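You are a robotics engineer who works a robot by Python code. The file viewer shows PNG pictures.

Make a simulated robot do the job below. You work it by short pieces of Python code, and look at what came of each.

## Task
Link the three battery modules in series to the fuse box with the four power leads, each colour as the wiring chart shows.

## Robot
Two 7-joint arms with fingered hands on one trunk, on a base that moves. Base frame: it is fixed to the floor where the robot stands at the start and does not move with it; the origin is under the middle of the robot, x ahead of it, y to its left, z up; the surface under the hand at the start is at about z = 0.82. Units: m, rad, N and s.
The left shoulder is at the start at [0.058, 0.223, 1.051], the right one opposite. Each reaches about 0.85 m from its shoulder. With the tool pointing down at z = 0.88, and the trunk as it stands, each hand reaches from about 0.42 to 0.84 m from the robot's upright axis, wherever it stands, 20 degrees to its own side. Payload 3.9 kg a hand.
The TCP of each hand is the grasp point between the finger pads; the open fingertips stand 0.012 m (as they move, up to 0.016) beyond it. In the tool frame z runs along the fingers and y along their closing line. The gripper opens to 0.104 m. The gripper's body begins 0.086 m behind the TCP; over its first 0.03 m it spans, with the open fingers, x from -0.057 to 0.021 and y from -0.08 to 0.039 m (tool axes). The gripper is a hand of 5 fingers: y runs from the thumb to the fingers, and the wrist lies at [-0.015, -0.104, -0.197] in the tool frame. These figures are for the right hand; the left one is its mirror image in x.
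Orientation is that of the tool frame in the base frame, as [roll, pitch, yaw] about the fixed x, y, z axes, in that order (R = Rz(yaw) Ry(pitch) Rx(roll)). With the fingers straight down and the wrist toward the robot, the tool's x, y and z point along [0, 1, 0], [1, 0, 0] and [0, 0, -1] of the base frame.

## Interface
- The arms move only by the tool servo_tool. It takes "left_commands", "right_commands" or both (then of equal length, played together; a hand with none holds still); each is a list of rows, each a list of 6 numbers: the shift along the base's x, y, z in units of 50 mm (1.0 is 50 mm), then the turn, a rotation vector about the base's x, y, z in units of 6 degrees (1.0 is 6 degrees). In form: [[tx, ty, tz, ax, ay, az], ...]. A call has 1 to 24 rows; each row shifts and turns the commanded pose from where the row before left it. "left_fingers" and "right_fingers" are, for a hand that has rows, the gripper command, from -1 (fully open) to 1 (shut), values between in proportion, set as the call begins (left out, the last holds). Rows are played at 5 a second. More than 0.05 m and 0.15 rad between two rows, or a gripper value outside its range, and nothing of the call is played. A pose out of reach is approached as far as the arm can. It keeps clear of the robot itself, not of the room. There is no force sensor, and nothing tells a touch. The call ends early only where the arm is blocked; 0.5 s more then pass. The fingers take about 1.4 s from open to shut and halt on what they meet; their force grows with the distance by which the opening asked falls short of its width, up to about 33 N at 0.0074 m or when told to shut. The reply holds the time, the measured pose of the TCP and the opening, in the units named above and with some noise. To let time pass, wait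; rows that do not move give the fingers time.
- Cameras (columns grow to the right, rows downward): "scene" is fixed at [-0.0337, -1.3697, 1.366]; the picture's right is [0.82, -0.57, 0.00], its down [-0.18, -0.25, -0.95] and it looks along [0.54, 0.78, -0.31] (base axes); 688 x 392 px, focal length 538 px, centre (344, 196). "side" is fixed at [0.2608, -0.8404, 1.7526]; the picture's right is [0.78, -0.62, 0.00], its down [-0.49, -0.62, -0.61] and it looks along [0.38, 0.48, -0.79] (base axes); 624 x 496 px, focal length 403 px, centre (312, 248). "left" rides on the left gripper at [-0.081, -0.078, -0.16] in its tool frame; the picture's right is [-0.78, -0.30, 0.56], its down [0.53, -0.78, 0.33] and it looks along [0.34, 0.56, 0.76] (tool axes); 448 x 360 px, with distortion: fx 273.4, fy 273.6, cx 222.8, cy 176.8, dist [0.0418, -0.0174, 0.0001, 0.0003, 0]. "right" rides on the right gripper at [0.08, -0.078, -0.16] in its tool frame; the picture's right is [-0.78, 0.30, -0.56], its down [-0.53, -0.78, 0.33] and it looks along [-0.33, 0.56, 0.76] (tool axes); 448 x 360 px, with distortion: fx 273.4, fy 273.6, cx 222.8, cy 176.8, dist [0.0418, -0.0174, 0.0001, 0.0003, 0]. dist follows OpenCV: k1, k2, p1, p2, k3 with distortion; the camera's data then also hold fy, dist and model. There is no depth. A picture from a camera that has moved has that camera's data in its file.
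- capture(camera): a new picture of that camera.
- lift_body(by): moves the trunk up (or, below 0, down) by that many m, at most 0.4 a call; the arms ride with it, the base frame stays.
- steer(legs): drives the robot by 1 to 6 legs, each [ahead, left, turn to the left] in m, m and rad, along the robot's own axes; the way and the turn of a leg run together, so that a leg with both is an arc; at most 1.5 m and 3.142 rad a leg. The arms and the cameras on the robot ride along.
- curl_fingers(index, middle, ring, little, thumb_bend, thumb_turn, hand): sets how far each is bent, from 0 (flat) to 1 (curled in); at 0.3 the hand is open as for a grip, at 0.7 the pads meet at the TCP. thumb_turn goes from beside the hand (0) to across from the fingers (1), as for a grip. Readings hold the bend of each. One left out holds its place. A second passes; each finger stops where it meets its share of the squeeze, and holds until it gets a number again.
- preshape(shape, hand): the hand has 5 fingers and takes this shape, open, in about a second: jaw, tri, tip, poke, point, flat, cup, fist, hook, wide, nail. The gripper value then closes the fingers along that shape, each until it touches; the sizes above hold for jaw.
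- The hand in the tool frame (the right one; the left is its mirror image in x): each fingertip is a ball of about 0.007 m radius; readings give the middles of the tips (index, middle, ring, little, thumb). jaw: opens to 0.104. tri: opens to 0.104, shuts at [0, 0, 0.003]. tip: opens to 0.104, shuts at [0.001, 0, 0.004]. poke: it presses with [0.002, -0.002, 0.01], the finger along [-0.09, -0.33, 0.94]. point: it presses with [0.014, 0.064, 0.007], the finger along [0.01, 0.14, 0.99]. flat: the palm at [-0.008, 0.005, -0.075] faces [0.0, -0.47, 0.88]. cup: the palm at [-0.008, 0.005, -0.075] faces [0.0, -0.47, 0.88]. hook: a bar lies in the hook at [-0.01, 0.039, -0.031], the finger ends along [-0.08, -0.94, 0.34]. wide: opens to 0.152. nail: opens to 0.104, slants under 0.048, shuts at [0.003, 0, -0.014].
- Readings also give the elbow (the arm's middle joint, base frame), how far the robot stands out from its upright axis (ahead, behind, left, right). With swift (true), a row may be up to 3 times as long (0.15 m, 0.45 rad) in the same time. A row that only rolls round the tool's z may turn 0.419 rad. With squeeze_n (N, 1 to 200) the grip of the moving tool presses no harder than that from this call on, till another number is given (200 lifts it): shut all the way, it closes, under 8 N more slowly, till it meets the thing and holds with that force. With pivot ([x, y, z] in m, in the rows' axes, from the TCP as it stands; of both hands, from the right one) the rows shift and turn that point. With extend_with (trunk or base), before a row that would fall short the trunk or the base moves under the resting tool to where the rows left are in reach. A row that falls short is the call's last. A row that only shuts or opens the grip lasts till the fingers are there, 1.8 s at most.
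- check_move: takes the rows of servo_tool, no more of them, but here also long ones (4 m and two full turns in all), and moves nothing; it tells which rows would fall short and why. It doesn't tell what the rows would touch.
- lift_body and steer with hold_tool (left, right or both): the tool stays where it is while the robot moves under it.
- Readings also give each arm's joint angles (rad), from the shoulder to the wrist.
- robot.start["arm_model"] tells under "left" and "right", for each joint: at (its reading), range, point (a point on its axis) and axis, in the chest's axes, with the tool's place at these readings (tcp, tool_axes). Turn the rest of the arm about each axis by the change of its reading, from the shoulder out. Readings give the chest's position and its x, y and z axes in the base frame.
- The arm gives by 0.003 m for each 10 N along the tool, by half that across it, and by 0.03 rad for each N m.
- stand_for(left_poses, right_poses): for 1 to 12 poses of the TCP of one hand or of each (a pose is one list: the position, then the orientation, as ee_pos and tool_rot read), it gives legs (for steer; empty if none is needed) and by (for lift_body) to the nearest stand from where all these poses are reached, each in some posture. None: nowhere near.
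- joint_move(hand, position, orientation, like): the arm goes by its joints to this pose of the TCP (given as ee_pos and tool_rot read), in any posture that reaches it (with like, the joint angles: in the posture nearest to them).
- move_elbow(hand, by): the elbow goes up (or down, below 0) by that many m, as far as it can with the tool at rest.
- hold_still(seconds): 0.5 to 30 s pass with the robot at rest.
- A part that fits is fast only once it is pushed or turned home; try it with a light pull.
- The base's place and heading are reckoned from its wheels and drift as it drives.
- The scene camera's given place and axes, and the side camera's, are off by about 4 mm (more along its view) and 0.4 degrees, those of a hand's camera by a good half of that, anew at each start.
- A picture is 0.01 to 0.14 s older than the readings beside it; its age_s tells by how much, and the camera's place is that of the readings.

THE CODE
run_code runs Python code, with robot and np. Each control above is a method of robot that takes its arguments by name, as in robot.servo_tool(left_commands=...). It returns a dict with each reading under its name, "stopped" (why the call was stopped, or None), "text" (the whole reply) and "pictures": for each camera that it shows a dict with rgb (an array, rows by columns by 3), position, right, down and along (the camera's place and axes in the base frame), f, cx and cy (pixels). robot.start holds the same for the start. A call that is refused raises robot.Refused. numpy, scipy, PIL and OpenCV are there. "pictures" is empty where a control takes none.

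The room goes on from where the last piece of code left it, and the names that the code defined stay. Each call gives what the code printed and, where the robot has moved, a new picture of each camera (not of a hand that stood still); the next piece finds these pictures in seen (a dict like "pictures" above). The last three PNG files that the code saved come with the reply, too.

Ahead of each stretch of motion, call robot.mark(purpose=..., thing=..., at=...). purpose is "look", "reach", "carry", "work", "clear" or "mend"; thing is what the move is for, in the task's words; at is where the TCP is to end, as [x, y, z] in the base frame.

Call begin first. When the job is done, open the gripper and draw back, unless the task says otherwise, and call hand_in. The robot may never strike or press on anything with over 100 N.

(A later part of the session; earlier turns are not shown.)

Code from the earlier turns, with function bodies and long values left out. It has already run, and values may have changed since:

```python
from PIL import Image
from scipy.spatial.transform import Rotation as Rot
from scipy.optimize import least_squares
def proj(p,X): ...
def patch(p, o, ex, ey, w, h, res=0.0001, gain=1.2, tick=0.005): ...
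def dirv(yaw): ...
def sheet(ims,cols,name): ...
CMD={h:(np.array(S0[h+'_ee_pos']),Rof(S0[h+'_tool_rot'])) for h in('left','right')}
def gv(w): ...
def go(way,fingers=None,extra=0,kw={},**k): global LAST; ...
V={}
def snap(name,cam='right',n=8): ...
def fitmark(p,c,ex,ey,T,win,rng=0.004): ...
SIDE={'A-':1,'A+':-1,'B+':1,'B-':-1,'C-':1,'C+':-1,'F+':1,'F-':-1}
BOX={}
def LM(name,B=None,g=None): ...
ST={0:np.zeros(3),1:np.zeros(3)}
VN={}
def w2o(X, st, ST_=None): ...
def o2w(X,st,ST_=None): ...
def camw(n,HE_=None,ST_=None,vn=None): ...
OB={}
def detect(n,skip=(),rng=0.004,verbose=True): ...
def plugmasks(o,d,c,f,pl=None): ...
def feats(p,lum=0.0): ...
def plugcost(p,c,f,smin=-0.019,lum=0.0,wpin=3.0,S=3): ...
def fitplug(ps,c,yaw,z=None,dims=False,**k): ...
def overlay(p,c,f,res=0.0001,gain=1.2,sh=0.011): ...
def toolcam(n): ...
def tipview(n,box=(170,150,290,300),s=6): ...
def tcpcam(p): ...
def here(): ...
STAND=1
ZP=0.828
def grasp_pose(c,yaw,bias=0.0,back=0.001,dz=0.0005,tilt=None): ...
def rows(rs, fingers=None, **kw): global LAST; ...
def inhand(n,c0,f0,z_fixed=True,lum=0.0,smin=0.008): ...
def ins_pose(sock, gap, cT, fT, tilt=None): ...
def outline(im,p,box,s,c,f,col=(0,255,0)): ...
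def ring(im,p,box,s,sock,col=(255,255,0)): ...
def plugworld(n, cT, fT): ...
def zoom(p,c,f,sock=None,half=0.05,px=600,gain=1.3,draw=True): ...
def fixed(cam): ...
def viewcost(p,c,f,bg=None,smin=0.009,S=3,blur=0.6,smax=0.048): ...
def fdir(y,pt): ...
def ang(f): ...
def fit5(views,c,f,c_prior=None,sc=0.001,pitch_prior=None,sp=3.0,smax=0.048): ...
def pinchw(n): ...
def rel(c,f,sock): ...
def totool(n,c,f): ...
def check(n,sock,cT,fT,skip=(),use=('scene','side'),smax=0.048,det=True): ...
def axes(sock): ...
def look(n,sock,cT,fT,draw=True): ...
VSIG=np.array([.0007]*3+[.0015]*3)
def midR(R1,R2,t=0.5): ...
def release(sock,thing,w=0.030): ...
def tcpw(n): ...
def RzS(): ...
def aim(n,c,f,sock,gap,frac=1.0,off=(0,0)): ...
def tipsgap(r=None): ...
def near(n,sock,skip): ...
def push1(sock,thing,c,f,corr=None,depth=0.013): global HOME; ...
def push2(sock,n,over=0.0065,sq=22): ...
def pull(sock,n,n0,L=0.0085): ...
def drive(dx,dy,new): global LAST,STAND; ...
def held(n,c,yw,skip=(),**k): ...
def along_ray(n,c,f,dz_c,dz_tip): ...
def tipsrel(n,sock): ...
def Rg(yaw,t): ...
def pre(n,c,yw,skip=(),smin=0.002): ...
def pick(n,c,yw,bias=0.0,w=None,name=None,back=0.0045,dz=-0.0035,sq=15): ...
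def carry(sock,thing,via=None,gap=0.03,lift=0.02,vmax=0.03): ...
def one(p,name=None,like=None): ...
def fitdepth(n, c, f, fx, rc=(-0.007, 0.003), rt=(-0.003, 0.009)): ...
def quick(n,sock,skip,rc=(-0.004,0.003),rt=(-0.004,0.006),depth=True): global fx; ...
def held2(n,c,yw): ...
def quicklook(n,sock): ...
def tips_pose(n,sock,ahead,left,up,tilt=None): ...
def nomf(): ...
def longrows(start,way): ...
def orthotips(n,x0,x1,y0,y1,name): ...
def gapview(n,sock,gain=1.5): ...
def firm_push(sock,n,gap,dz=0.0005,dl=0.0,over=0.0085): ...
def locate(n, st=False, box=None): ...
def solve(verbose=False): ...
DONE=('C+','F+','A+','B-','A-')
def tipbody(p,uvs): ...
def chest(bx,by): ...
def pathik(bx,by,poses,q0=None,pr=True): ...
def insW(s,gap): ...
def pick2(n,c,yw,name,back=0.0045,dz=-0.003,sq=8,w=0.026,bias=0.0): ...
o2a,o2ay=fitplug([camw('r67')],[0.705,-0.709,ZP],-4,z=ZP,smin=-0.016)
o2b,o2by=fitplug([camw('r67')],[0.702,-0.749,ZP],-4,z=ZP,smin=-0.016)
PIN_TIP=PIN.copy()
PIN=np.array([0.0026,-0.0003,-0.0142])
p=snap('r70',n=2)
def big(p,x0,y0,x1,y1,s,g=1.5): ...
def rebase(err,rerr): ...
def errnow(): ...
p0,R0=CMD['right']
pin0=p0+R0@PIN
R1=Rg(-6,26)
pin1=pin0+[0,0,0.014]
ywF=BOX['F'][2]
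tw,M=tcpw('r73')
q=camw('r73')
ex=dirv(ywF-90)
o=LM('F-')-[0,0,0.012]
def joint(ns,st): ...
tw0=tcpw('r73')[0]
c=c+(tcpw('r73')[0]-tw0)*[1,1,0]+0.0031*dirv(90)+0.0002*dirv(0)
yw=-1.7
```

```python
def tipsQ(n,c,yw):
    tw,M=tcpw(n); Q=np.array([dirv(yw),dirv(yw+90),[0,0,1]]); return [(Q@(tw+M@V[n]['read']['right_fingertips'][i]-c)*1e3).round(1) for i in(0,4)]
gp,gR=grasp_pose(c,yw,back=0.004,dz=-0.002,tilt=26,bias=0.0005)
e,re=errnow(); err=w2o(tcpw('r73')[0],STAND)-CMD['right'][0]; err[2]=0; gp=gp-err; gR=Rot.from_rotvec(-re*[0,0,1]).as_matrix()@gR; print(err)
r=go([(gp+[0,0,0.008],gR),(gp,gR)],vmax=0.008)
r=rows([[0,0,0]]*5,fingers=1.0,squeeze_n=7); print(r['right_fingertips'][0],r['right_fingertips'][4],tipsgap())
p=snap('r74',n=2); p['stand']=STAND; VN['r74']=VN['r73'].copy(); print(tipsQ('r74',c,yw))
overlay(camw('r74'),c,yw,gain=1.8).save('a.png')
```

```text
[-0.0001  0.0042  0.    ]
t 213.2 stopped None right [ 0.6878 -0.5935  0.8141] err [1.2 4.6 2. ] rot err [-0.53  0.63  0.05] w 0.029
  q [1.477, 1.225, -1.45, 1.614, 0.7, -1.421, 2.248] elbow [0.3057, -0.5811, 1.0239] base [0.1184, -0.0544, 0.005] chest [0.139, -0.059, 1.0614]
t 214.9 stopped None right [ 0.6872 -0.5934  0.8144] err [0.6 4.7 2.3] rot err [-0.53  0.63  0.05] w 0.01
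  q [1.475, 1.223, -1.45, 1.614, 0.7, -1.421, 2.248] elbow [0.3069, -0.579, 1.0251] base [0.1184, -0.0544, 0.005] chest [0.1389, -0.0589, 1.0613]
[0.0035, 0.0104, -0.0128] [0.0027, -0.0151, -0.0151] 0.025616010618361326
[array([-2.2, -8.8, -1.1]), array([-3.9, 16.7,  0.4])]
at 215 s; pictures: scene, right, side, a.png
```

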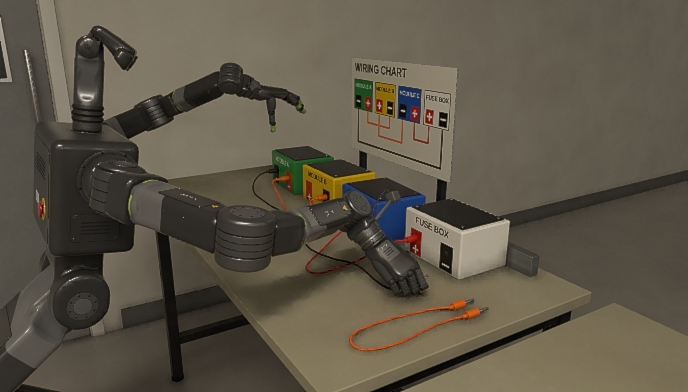

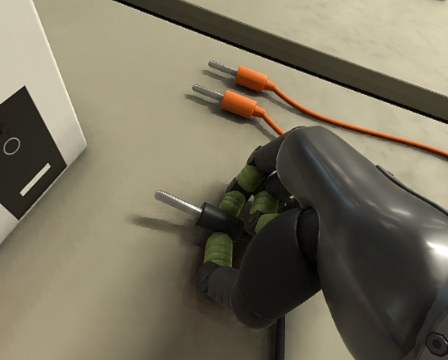

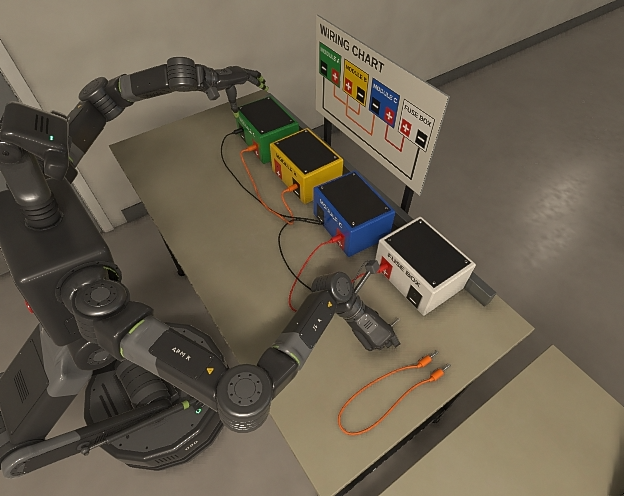

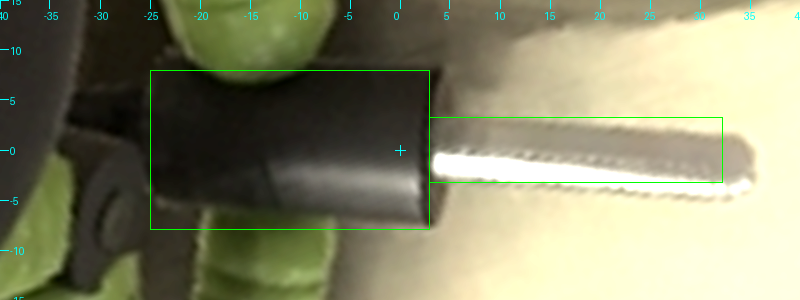

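```python
detect('r74',skip=DONE); print(OB['r74'])
if OB['r74']: locate('r74')
fs=fixed('scene'); fi=fixed('side'); fx={'scene':fs,'side':fi}
tw,M=tcpw('r74'); c0,f0=plugworld('r74',np.array([0.0080,-0.0027,-0.0163]),np.array([0.9967,-0.0074,0.0803]))
c2,f2=fit5([(camw('r74'),None,0.009)],c0,f0,sc=0.002,sp=6); print(c2,ang(f2),totool('r74',c2,f2))
sheet([zoom(q,c2,f2,'F-',draw=dr) for q in(camw('r74'),fs,fi) for dr in(False,True)],2,'a.png')
overlay(camw('r74'),c2,f2,gain=1.6).save('b.png'); print(tipsgap(robot.capture(camera='right')) if False else '')
```

```text
r74 F-s(0.98 -1.1 1.2)
{'F-s': array([ 36.0421, 178.9837])}
vn [ 0.5 -0.2  0.4  0.2  0.5  0.1] st [-4.4  1.9  5.8] rms 0.06 
[ 0.6887 -0.5909  0.8343] (np.float64(-5.651395183106629), np.float64(5.290031916295404)) (array([ 0.0092, -0.004 , -0.0189]), array([0.9383, 0.0684, 0.3391]))
at 215 s; pictures: a.png, b.png
```

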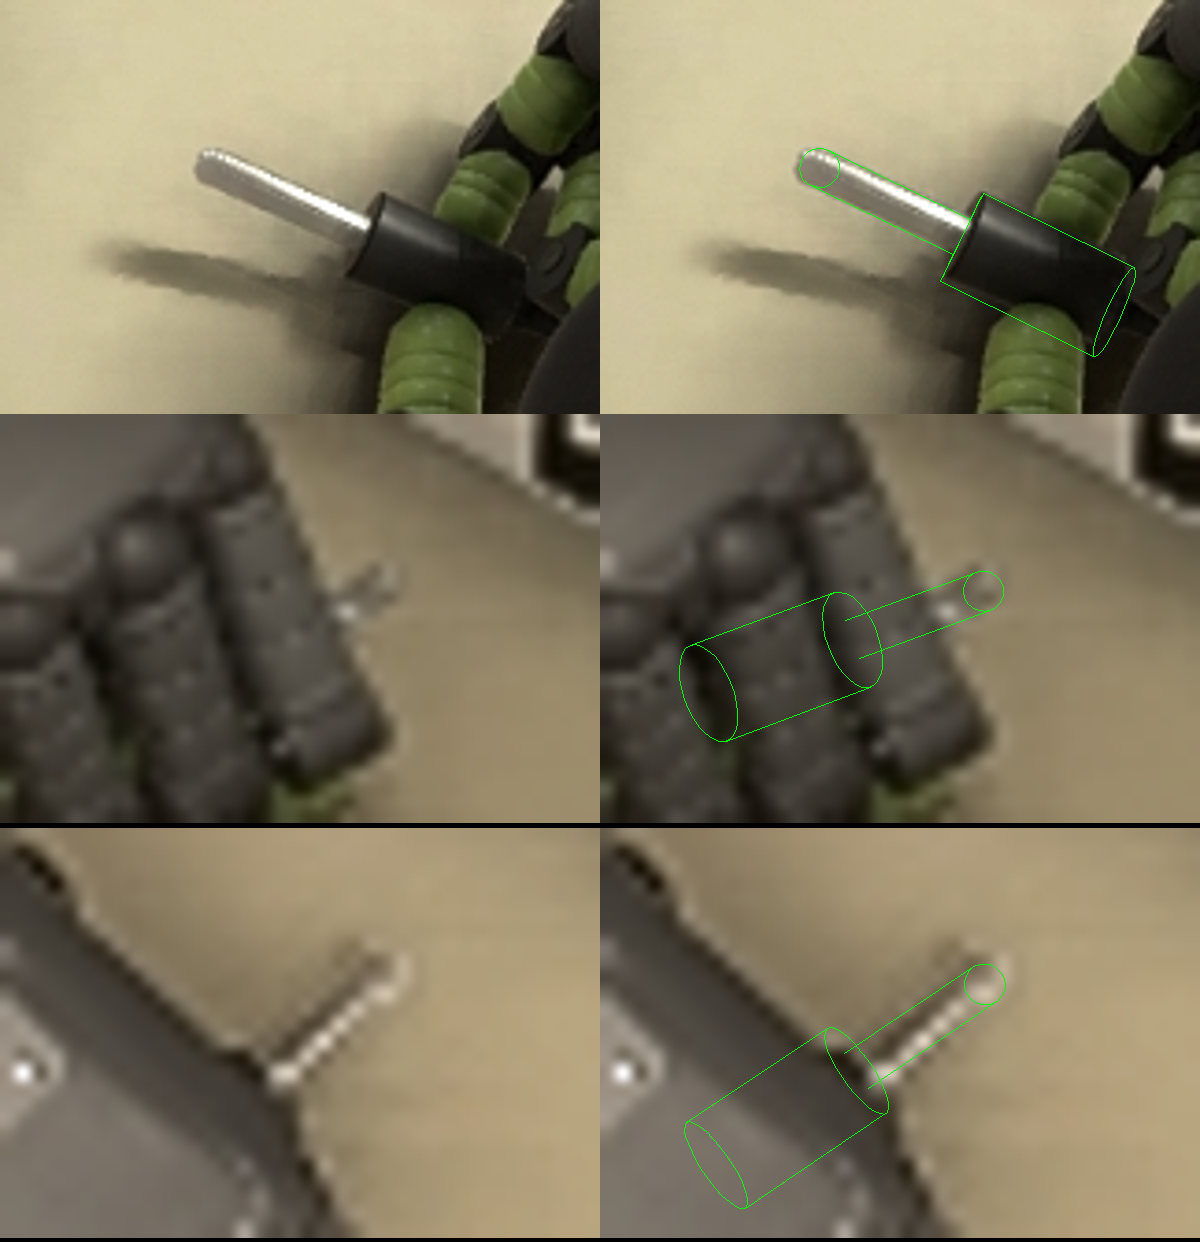

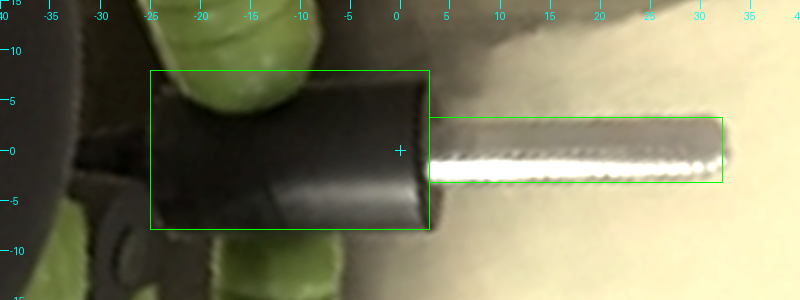

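```python
c3,f3=fitdepth('r74',c2,f2,fx,(-0.007,0.002),(-0.001,0.006)); print(c3,ang(f3),totool('r74',c3,f3))
c4,f4=along_ray('r74',c2,f2,-0.0033,0.0022); print(c4,ang(f4),totool('r74',c4,f4))
sheet([zoom(q,cc,ff,None,half=0.04) for q in(camw('r74'),fs,fi) for cc,ff in((c3,f3),(c4,f4))],2,'a.png')
```

```text
scene [0.0014 0.0053]
side [-0.0056  0.0053]
-0.0027999999999999995 0.0053
[ 0.6887 -0.5922  0.8316] (np.float64(-0.35706660905723236), np.float64(16.171961233210784)) (array([ 0.0081, -0.0027, -0.0163]), array([ 0.9876, -0.0212,  0.1557]))
[ 0.6888 -0.5925  0.8311] (np.float64(-2.14981911677961), np.float64(12.590087181805261)) (array([ 0.008 , -0.0025, -0.0158]), array([0.976 , 0.0085, 0.2174]))
at 215 s; pictures: a.png
```

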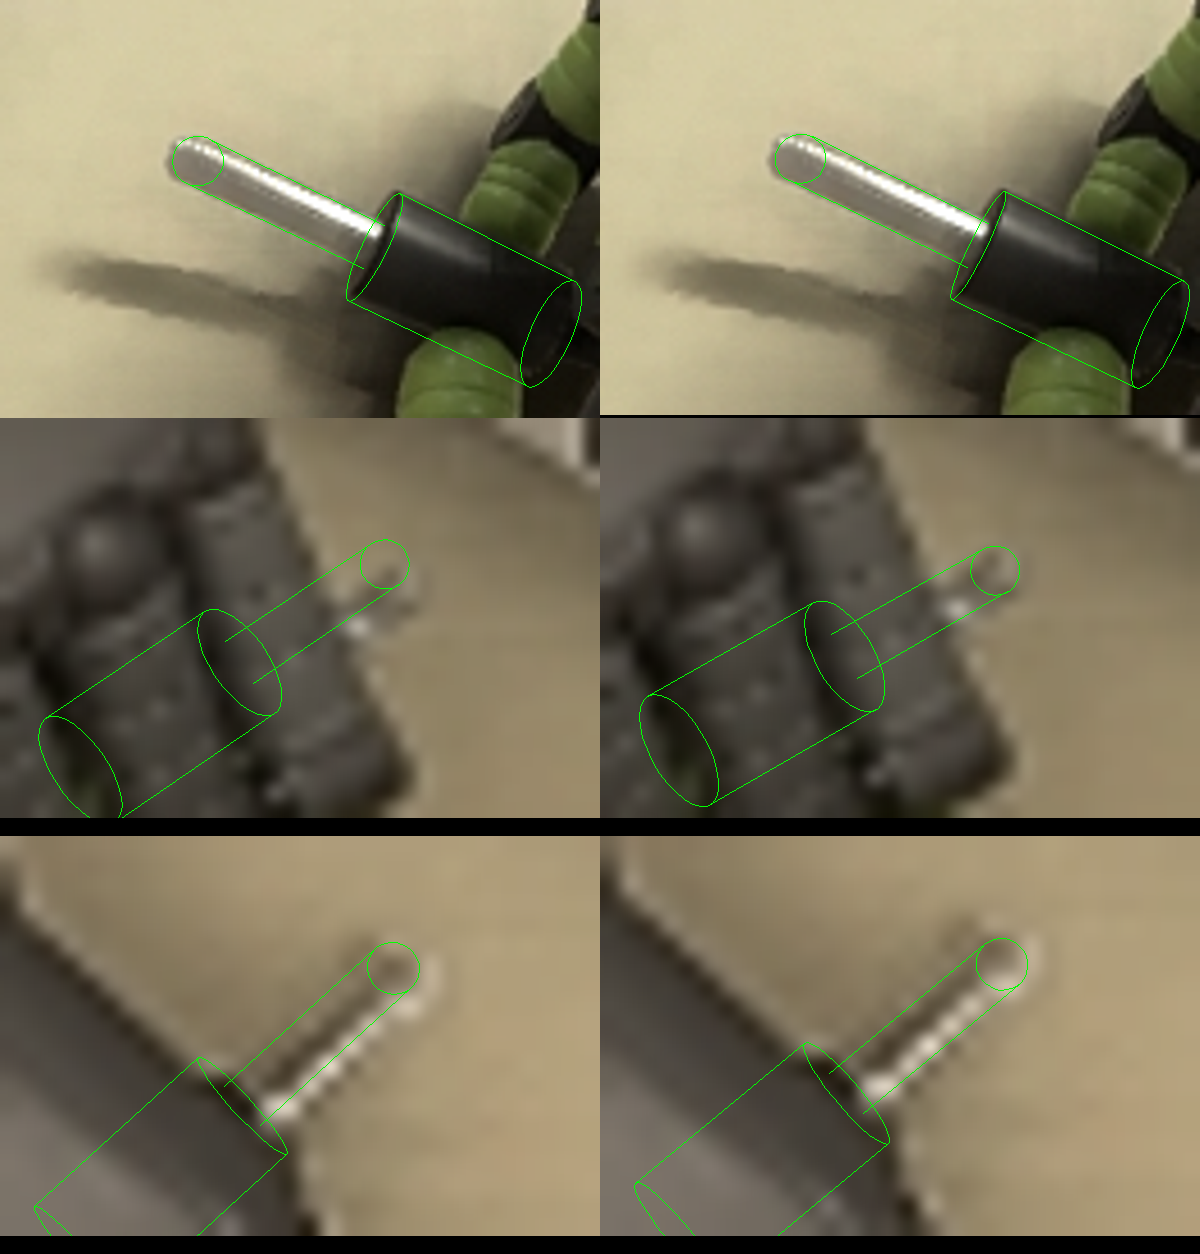

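```python
cT,fT=totool('r74',c4,f4)
ip,iR=ins_pose('F-',0.009,cT,fT,tilt=13)
e,re=errnow(); iR2=Rot.from_rotvec(-re).as_matrix()@iR; ip=ip-[0.0006,0.0046,0.0008]
robot.mark(purpose='carry',thing='free plug of the black lead to Fuse-',at=list(map(float,ip)))
p0,R0=CMD['right']; Fw,Lf,Up=axes('F-')
r=go([(p0+[0,0,0.012],R0),(ip-0.022*Fw-0.004*Up,midR(R0,iR2,0.85)),(ip,iR2)],vmax=0.014,wmax=0.06); print(tipsgap(),r['right_fingertips'][0],r['right_fingertips'][4])
```

```text
t 217.0 stopped None right [ 0.7387 -0.5765  0.8522] err [1.4 4.3 1.7] rot err [-0.51  0.58  0.1 ] w 0.0099
  q [1.634, 0.941, -1.443, 1.22, 0.822, -1.616, 1.95] elbow [0.3847, -0.5348, 1.0362] base [0.1184, -0.0544, 0.005] chest [0.1396, -0.0589, 1.0618]
0.026545244395183104 [0.0026, 0.0121, -0.0126] [0.0038, -0.0143, -0.0151]
at 217 s; pictures: scene, right, side
```

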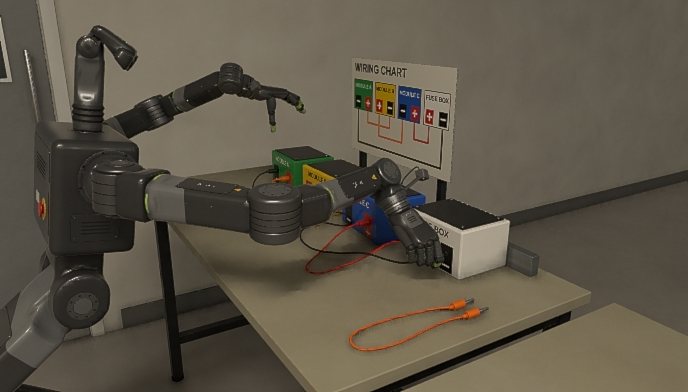

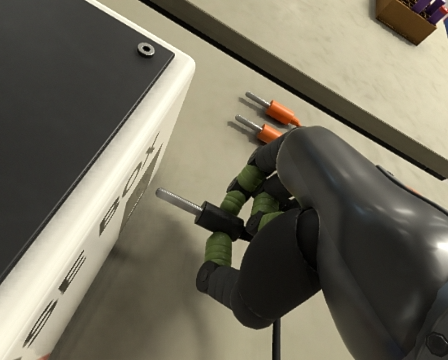

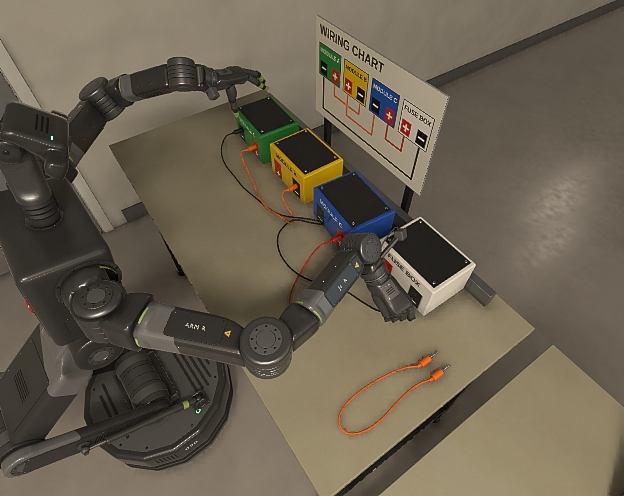

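```python
p=snap('r75',n=4); p['stand']=STAND; VN['r75']=np.zeros(6); detect('r75',skip=tuple(SIDE))
if OB['r75']: locate('r75')
fs=fixed('scene'); fi=fixed('side'); fx={'scene':fs,'side':fi}
c,f=plugworld('r75',cT,fT); print('carried',rel(c,f,'F-'))
c2,f2=fit5([(camw('r75'),None,0.012)],c,f,sc=0.0007,sp=0.5); print('hand',rel(c2,f2,'F-'),totool('r75',c2,f2))
sheet([zoom(q,c2,f2,'F-',draw=dr) for q in(camw('r75'),fs,fi) for dr in(False,True)],2,'a.png')
overlay(camw('r75'),c2,f2,gain=1.5).save('b.png')
```

```text
r75 FFR(0.78 1.4 0.2)
vn [ 1.2  0.4  0.4 -0.3  0.6  0.2] st [-4.4  1.9  5.8] rms 0.15 
carried tip: ahead -9.6 left 0.3 up 0.6 mm; yaw 0.0 pitch 0.0
hand tip: ahead -9.2 left -1.3 up 0.9 mm; yaw -0.8 pitch -0.3 (array([ 0.0085, -0.0015, -0.0163]), array([0.9748, 0.0227, 0.222 ]))
at 217 s; pictures: a.png, b.png
```

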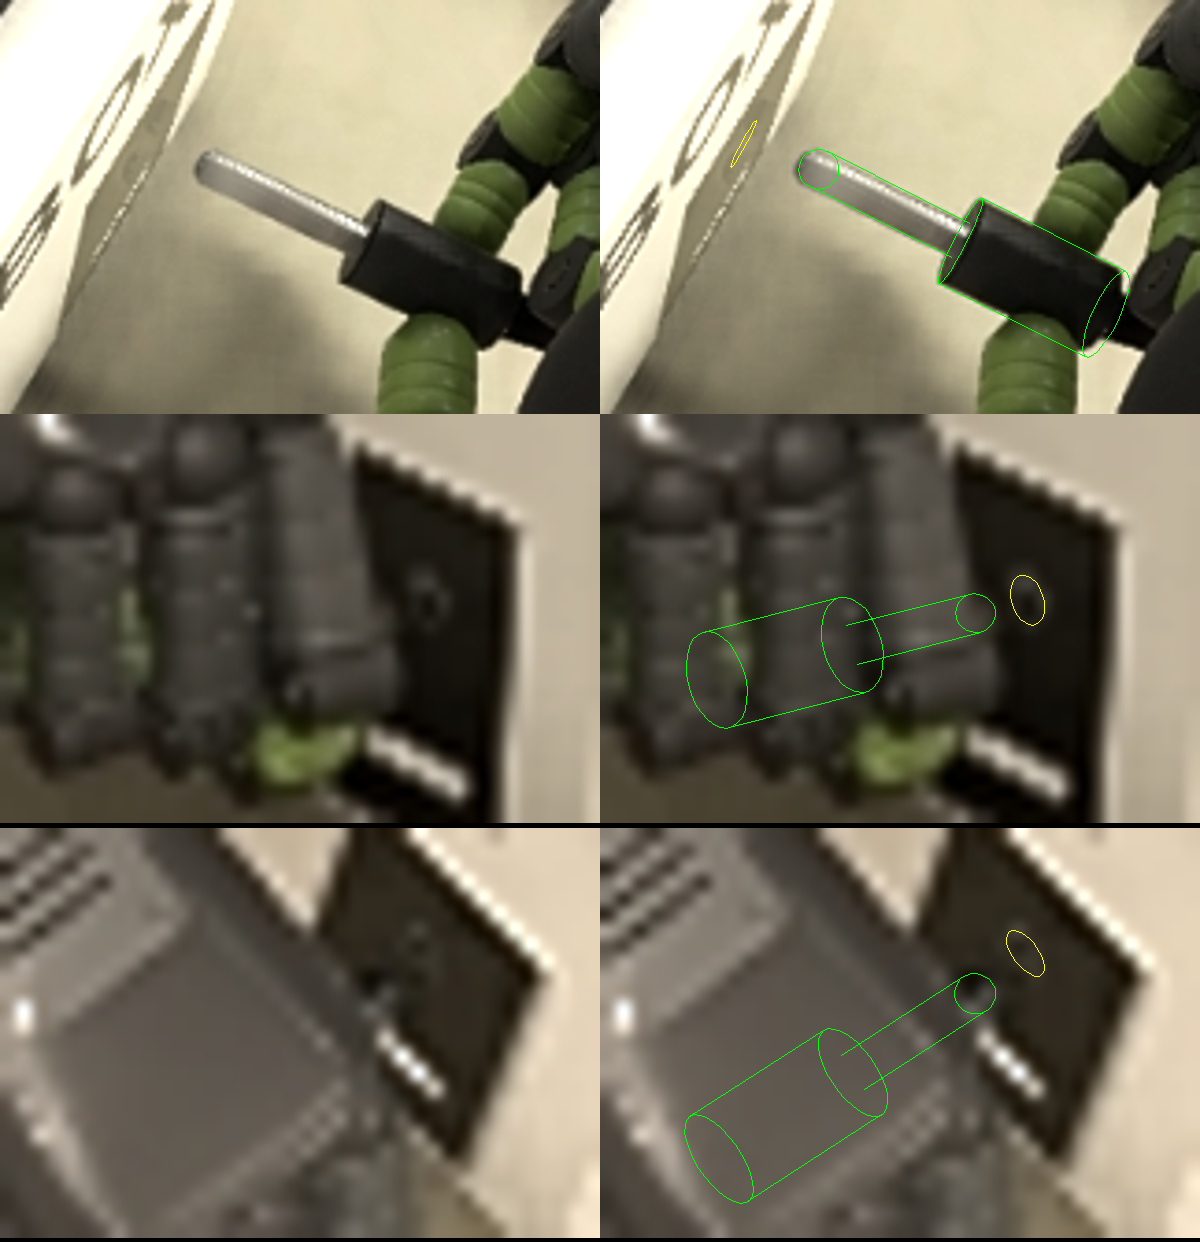

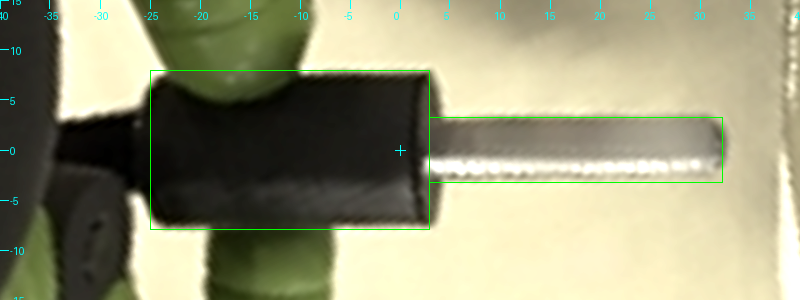

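```python
q=camw('r75'); s=LM('F-'); F=dirv(BOX['F'][2]); e=np.cross(F,s-q['position']); e/=np.linalg.norm(e)
im=patch(q,s,F,e,0.05,0.07,res=0.00007,gain=1.0); a=np.array(im).astype(float); a=np.clip((a-60)*2.2,0,255).astype(np.uint8); Image.fromarray(a).save('a.png')
print(e@dirv(BOX['F'][2]+90),e[2])
for k in('F-s',): print(k,((LM(k)-q['position'])*((s-q['position'])@np.cross(F,e))/((LM(k)-q['position'])@np.cross(F,e))+q['position']-s)@np.array([F,e]).T)
```

```text
0.9048905651276647 -0.4256442941505686
F-s [-0.002   0.0109]
at 217 s; pictures: a.png
```

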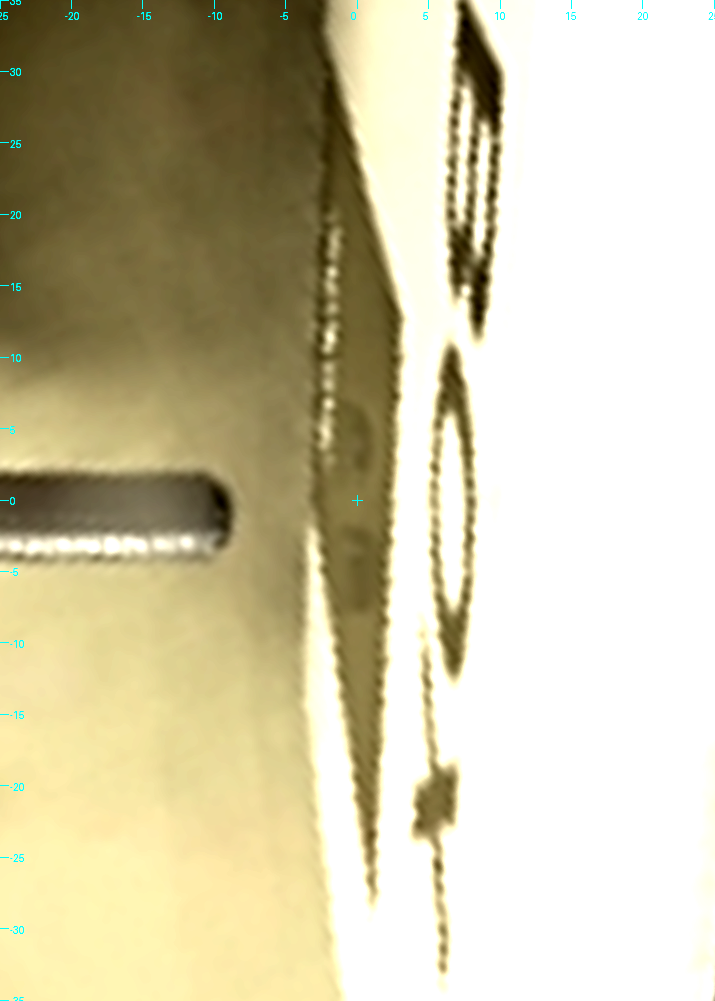

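```python
cT,fT=totool('r75',c2,f2)
robot.mark(purpose='work',thing='black lead plug into Fuse-',at=list(map(float,CMD['right'][0]+0.038*Fw)))
r=rows([0.003*Fw+0.0008*Lf-0.0009*Up,0.003*Fw,0.003*Fw,0.003*Fw,0.0025*Fw,0.0018*Fw]); print(tipsgap(),r['right_fingertips'][0],r['right_fingertips'][4])
```

```text
t 218.5 stopped None right [ 0.755  -0.5755  0.8509] err [1.3 5.5 1.3] rot err [-0.51  0.52  0.1 ] w 0.0099
  q [1.635, 0.888, -1.438, 1.129, 0.813, -1.592, 1.92] elbow [0.399, -0.5215, 1.0363] base [0.1184, -0.0544, 0.005] chest [0.1396, -0.0589, 1.0618]
0.026545244395183104 [0.0026, 0.0121, -0.0126] [0.0038, -0.0143, -0.0151]
at 219 s; pictures: scene, right, side
```

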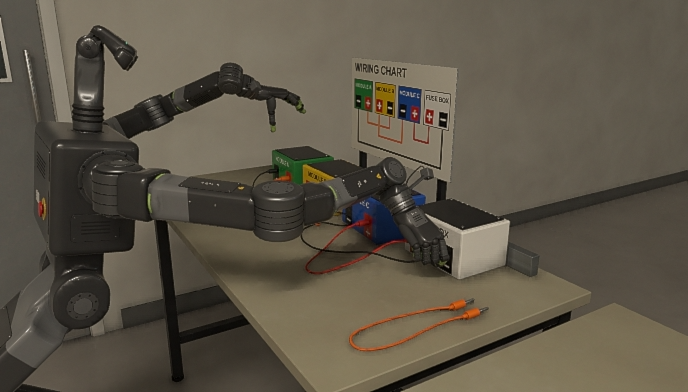

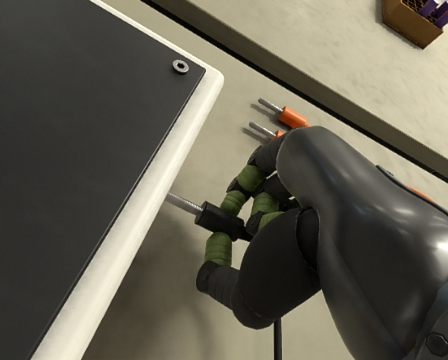

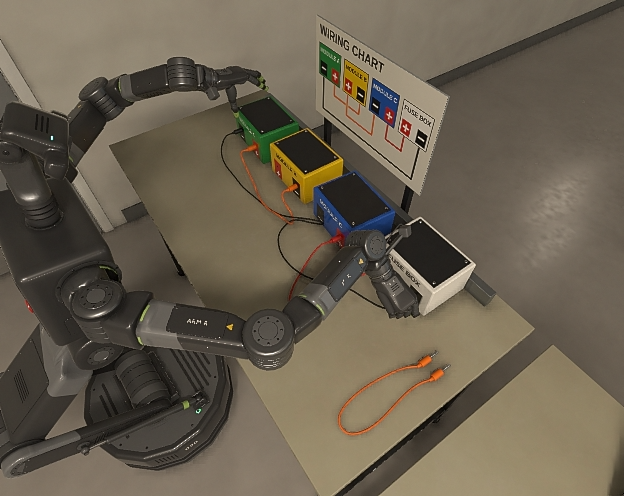

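```python
quicklook('r76','F-'); gapview('r76','F-',1.4).save('b.png'); overlay(toolcam('r76'),cT,fT,gain=1.5).save('c.png')
```

```text
r76 FFR(0.78 0.5 1.0)
vn [ 0.8 -0.3 -0.   0.1  0.4  0.2] st [-4.4  1.9  5.8] rms 0.11 
if no slip: tip: ahead 6.6 left -0.6 up 0.1 mm; yaw -0.9 pitch -0.1 [array([-41.4, -13.6,  -4.8]), array([-41. ,  12.8,  -2.1])]
at 219 s; pictures: a.png, b.png, c.png
```

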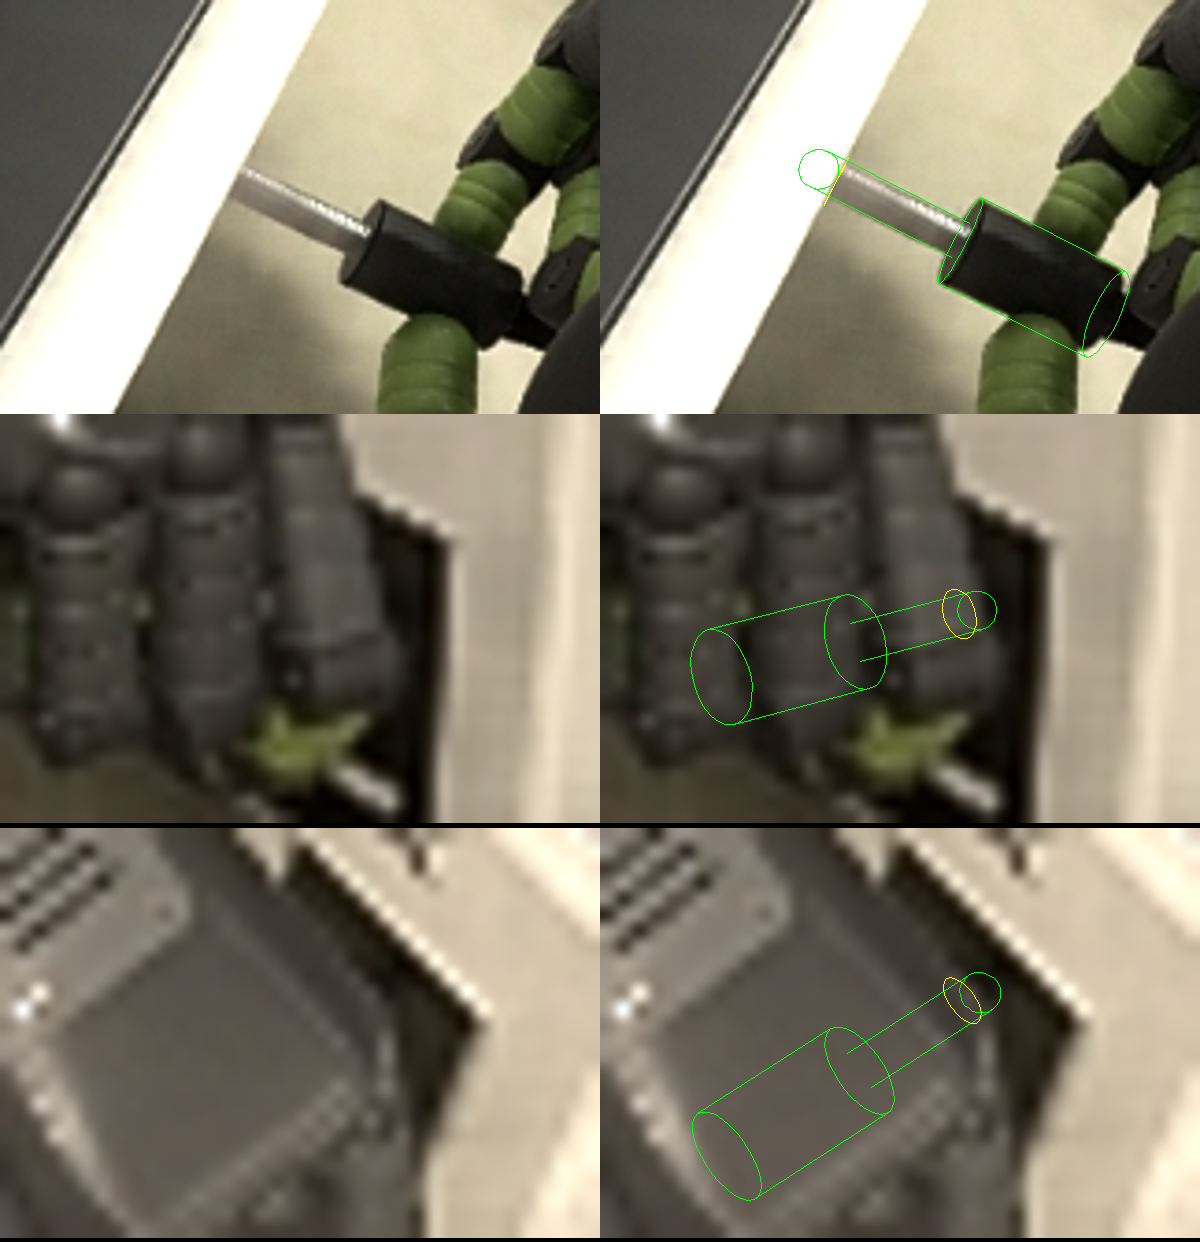

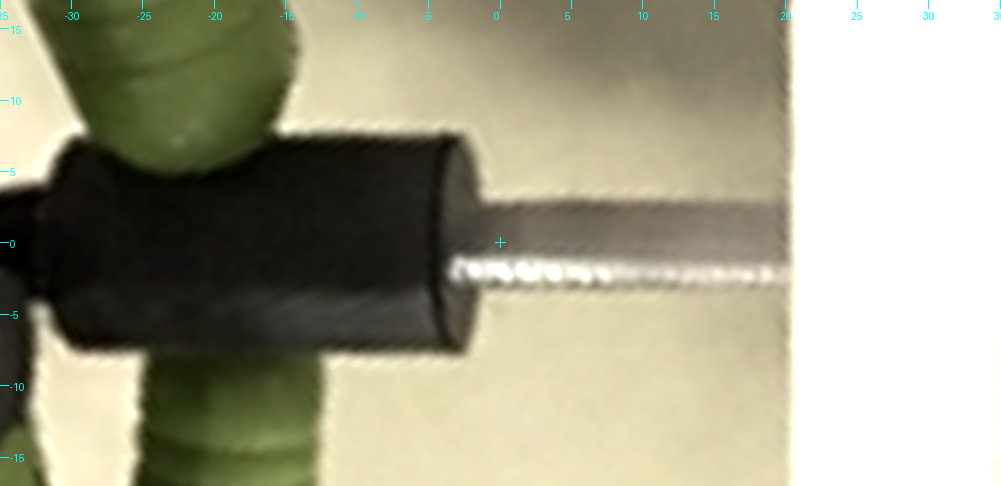

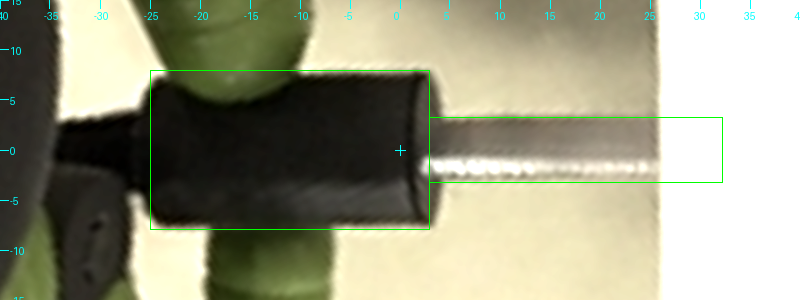

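```python
r=rows([0.002*Fw,0.0015*Fw])
r=rows([0*Fw,0.001*Fw,0.003*Fw,0.003*Fw,0.003*Fw,0.001*Fw],fingers=1.0,squeeze_n=16); print(tipsgap(),r['right_fingertips'][0],r['right_fingertips'][4])
```

```text
t 219.4 stopped None right [ 0.7577 -0.5753  0.8521] err [0.6 5.9 2.5] rot err [-0.46  0.46  0.06] w 0.0099
  q [1.635, 0.873, -1.438, 1.103, 0.812, -1.587, 1.913] elbow [0.4045, -0.5163, 1.0391] base [0.1184, -0.0544, 0.005] chest [0.139, -0.0587, 1.0618]
t 221.2 stopped None right [ 0.7727 -0.575   0.8482] err [ 4.6  6.8 -1.4] rot err [-0.4   0.46  0.01] w 0.0059
  q [1.637, 0.827, -1.435, 1.018, 0.805, -1.56, 1.885] elbow [0.4158, -0.5085, 1.0382] base [0.1187, -0.0544, 0.006] chest [0.1397, -0.058, 1.0614]
0.022581851119870575 [0.0026, 0.0097, -0.0144] [0.0014, -0.0128, -0.0159]
at 221 s; pictures: scene, right, side
```

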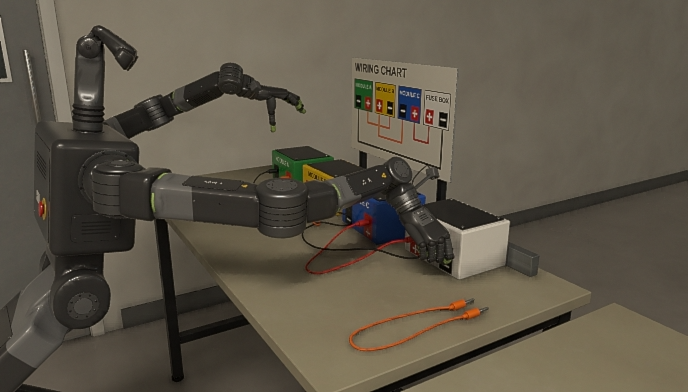

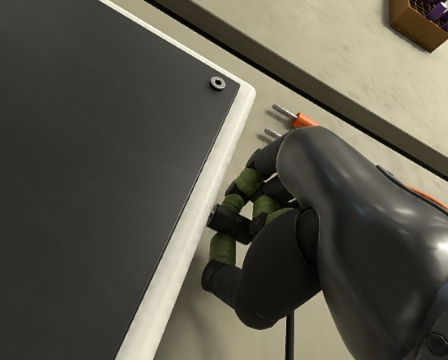

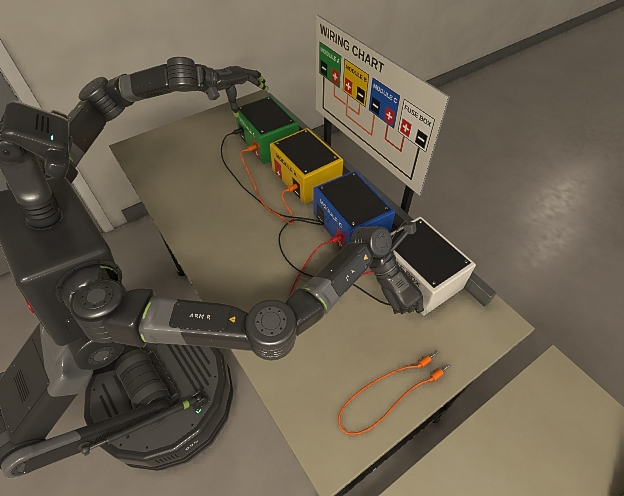

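```python
quicklook('r77','F-'); gapview('r77','F-',1.4).save('b.png'); overlay(toolcam('r77'),cT,fT,gain=1.5).save('c.png')
```

```text
r77 FFR(0.71 0.1 0.4)
vn [ 0.2 -0.1 -0.   0.1  0.1  0. ] st [-4.4  1.9  5.8] rms 0.04 
if no slip: tip: ahead 23.8 left 1.2 up -0.8 mm; yaw -0.7 pitch -0.2 [array([-24.6,  -9.5,  -3.9]), array([-26.3,  13. ,  -2.6])]
at 221 s; pictures: a.png, b.png, c.png
```

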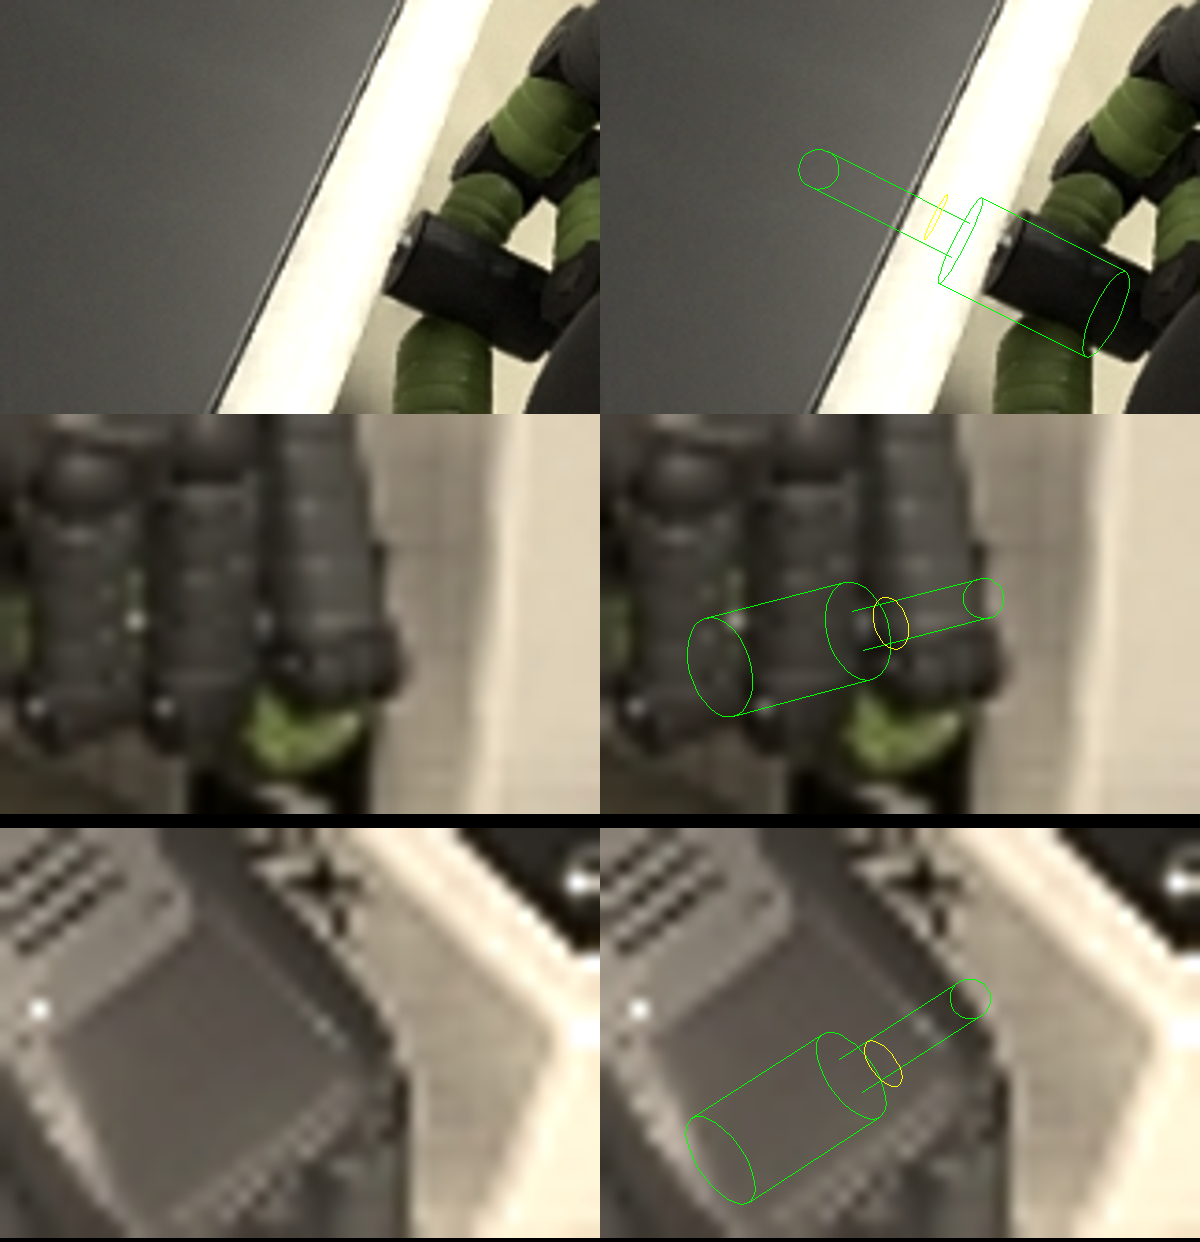

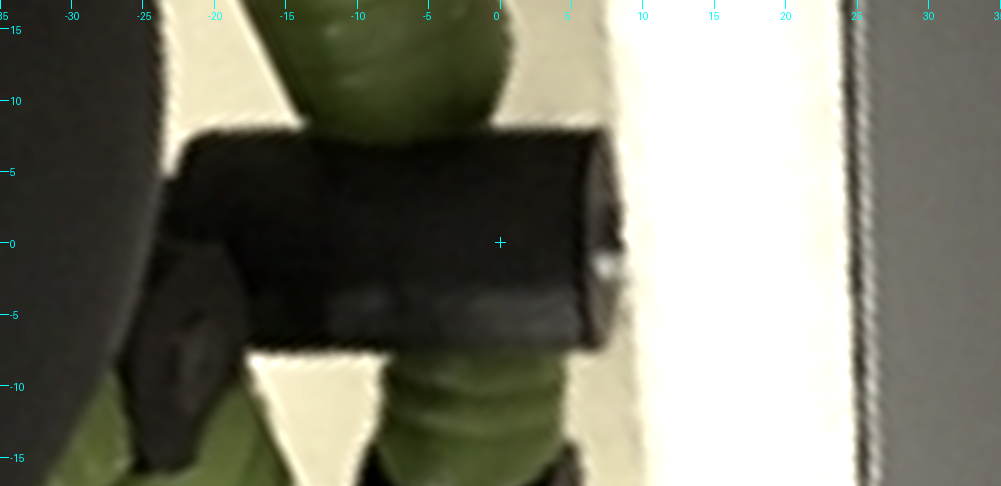

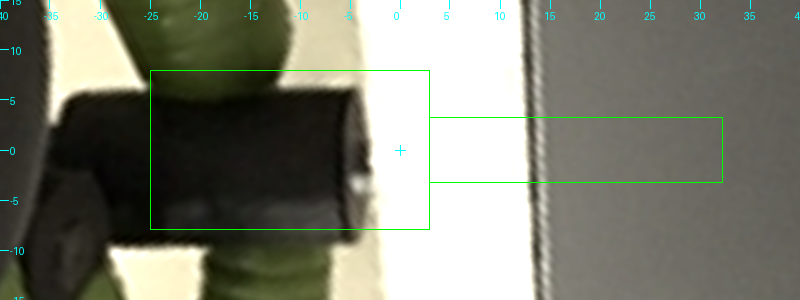

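```python
robot.mark(purpose='reach',thing='black lead plug in Fuse- (pad pinch for the press)',at=list(map(float,tips_pose('r77','F-',-0.033,0,0.0005)[0])))
tp,tR=tips_pose('r77','F-',-0.033,0.0,0.0005); tR=Rot.from_rotvec(-np.radians([-0.45,0.5,0.05])).as_matrix()@tR; tp=tp-[0.001,0.005,0.0]
r=rows([[0,0,0]]*2,fingers=gv(0.032),squeeze_n=12)
p0,R0=CMD['right']
r=go([(p0-0.002*Fw+0.007*Up,midR(R0,tR,0.3)),(tp,tR)],vmax=0.008,wmax=0.08)
r=robot.preshape(shape='tip',hand='right'); LAST=r; PIN_NAIL=PIN.copy(); PIN=PIN_TIP.copy()
r=rows([[0,0,0]]*5,fingers=gv(0.023)); print(r['right_fingertips'][0],r['right_fingertips'][4])
p=snap('r78',n=3); p['stand']=STAND; VN['r78']=np.zeros(6); detect('r78',skip=tuple(SIDE))
if OB['r78']: locate('r78')
print(tipsrel('r78','F-')); gapview('r78','F-',1.5).save('a.png')
```

```text
t 223.1 stopped None right [ 0.7699 -0.5768  0.8551] err [1.8 5.  5.5] rot err [-0.58  0.41  0.09] w 0.0333
  q [1.642, 0.827, -1.433, 1.018, 0.805, -1.566, 1.88] elbow [0.4148, -0.5063, 1.0364] base [0.1183, -0.0544, 0.005] chest [0.1397, -0.0577, 1.0615]
t 224.7 stopped None right [ 0.7589 -0.5761  0.8712] err [ 0.8  4.8 -0.5] rot err [-0.2   0.65 -0.11] w 0.033
  q [1.628, 1.004, -1.435, 1.337, 0.744, -1.501, 2.136] elbow [0.3692, -0.5434, 1.0354] base [0.1184, -0.0544, 0.005] chest [0.1407, -0.0588, 1.0605]
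t 228.5 stopped None right [ 0.7591 -0.5762  0.8713] err [ 1.   4.7 -0.4] rot err [-0.2   0.65 -0.11] w 0.0235
  q [1.628, 1.002, -1.435, 1.333, 0.744, -1.501, 2.133] elbow [0.3703, -0.5461, 1.0372] base [0.1184, -0.0544, 0.005] chest [0.1407, -0.0588, 1.0605]
[-0.0002, 0.0184, 0.0036] [0.0002, -0.0203, 0.0021]
r78 FFR(0.84 2.0 -2.0)
vn [ 0.8  1.7  0.5 -0.8  0.6 -0.1] st [-4.4  1.9  5.8] rms 0.25 
[array([-35.3, -19. ,   1.4]), array([-35.4,  19.7,   3.1])]
at 229 s; pictures: scene, right, side, a.png
```

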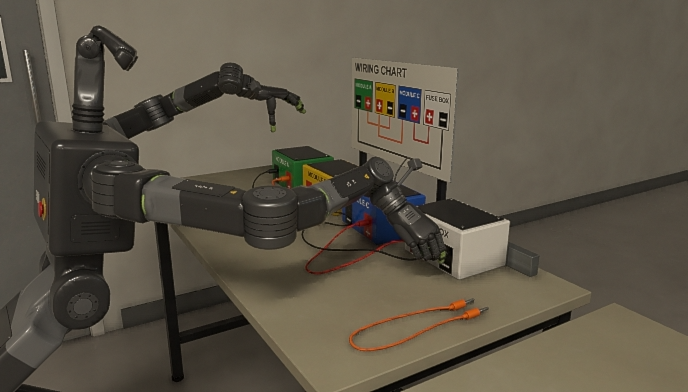

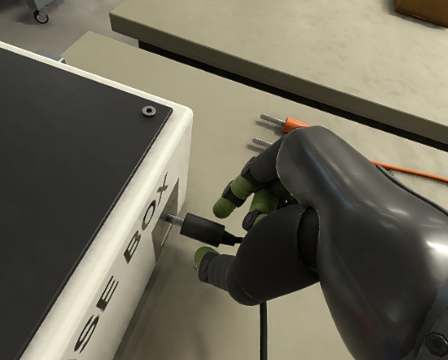

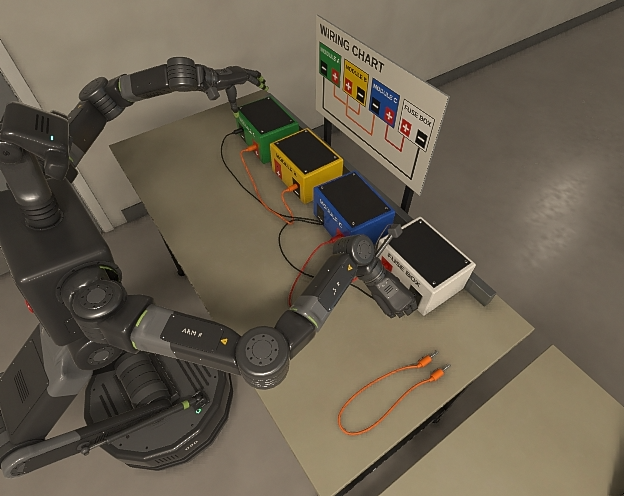

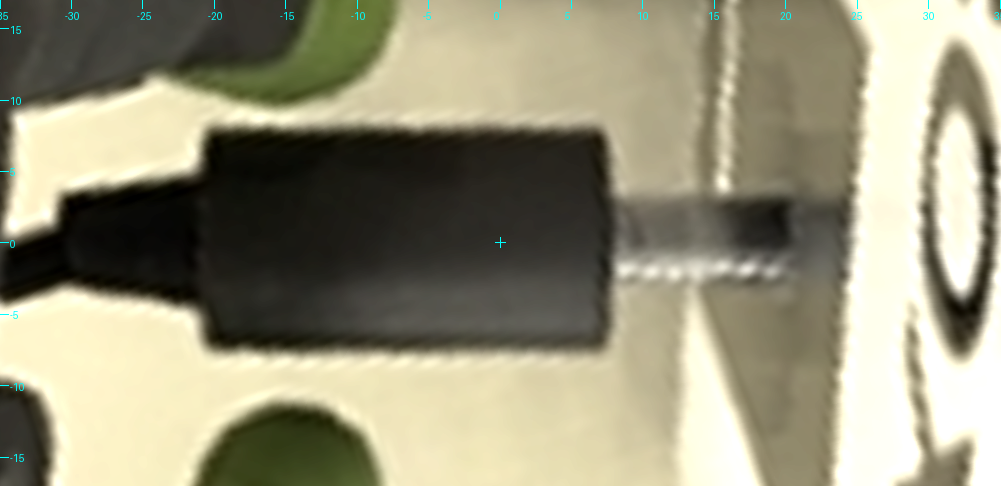

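```python
print(V['r78']['read']['right_ee_pos'],VN['r78'])
vn=VN['r78'].copy(); VN['r78']=vn*0; print(tipsrel('r78','F-')); 
q=camw('r78'); patch(q,LM('F-')-[0,0,0.008],dirv(ywF-90),np.array([0,0,1.]),0.09,0.09,res=0.00013,gain=1.4).save('a.png'); VN['r78']=vn
patch(camw('r78'),LM('F-')-[0,0,0.008],dirv(ywF-90),np.array([0,0,1.]),0.09,0.09,res=0.00013,gain=1.4).save('b.png')
```

```text
[0.7591, -0.5762, 0.8713] [ 0.0008  0.0017  0.0005 -0.0008  0.0006 -0.0001]
[array([-33.8, -19.9,   2.6]), array([-34. ,  18.7,   4.2])]
at 229 s; pictures: a.png, b.png
```

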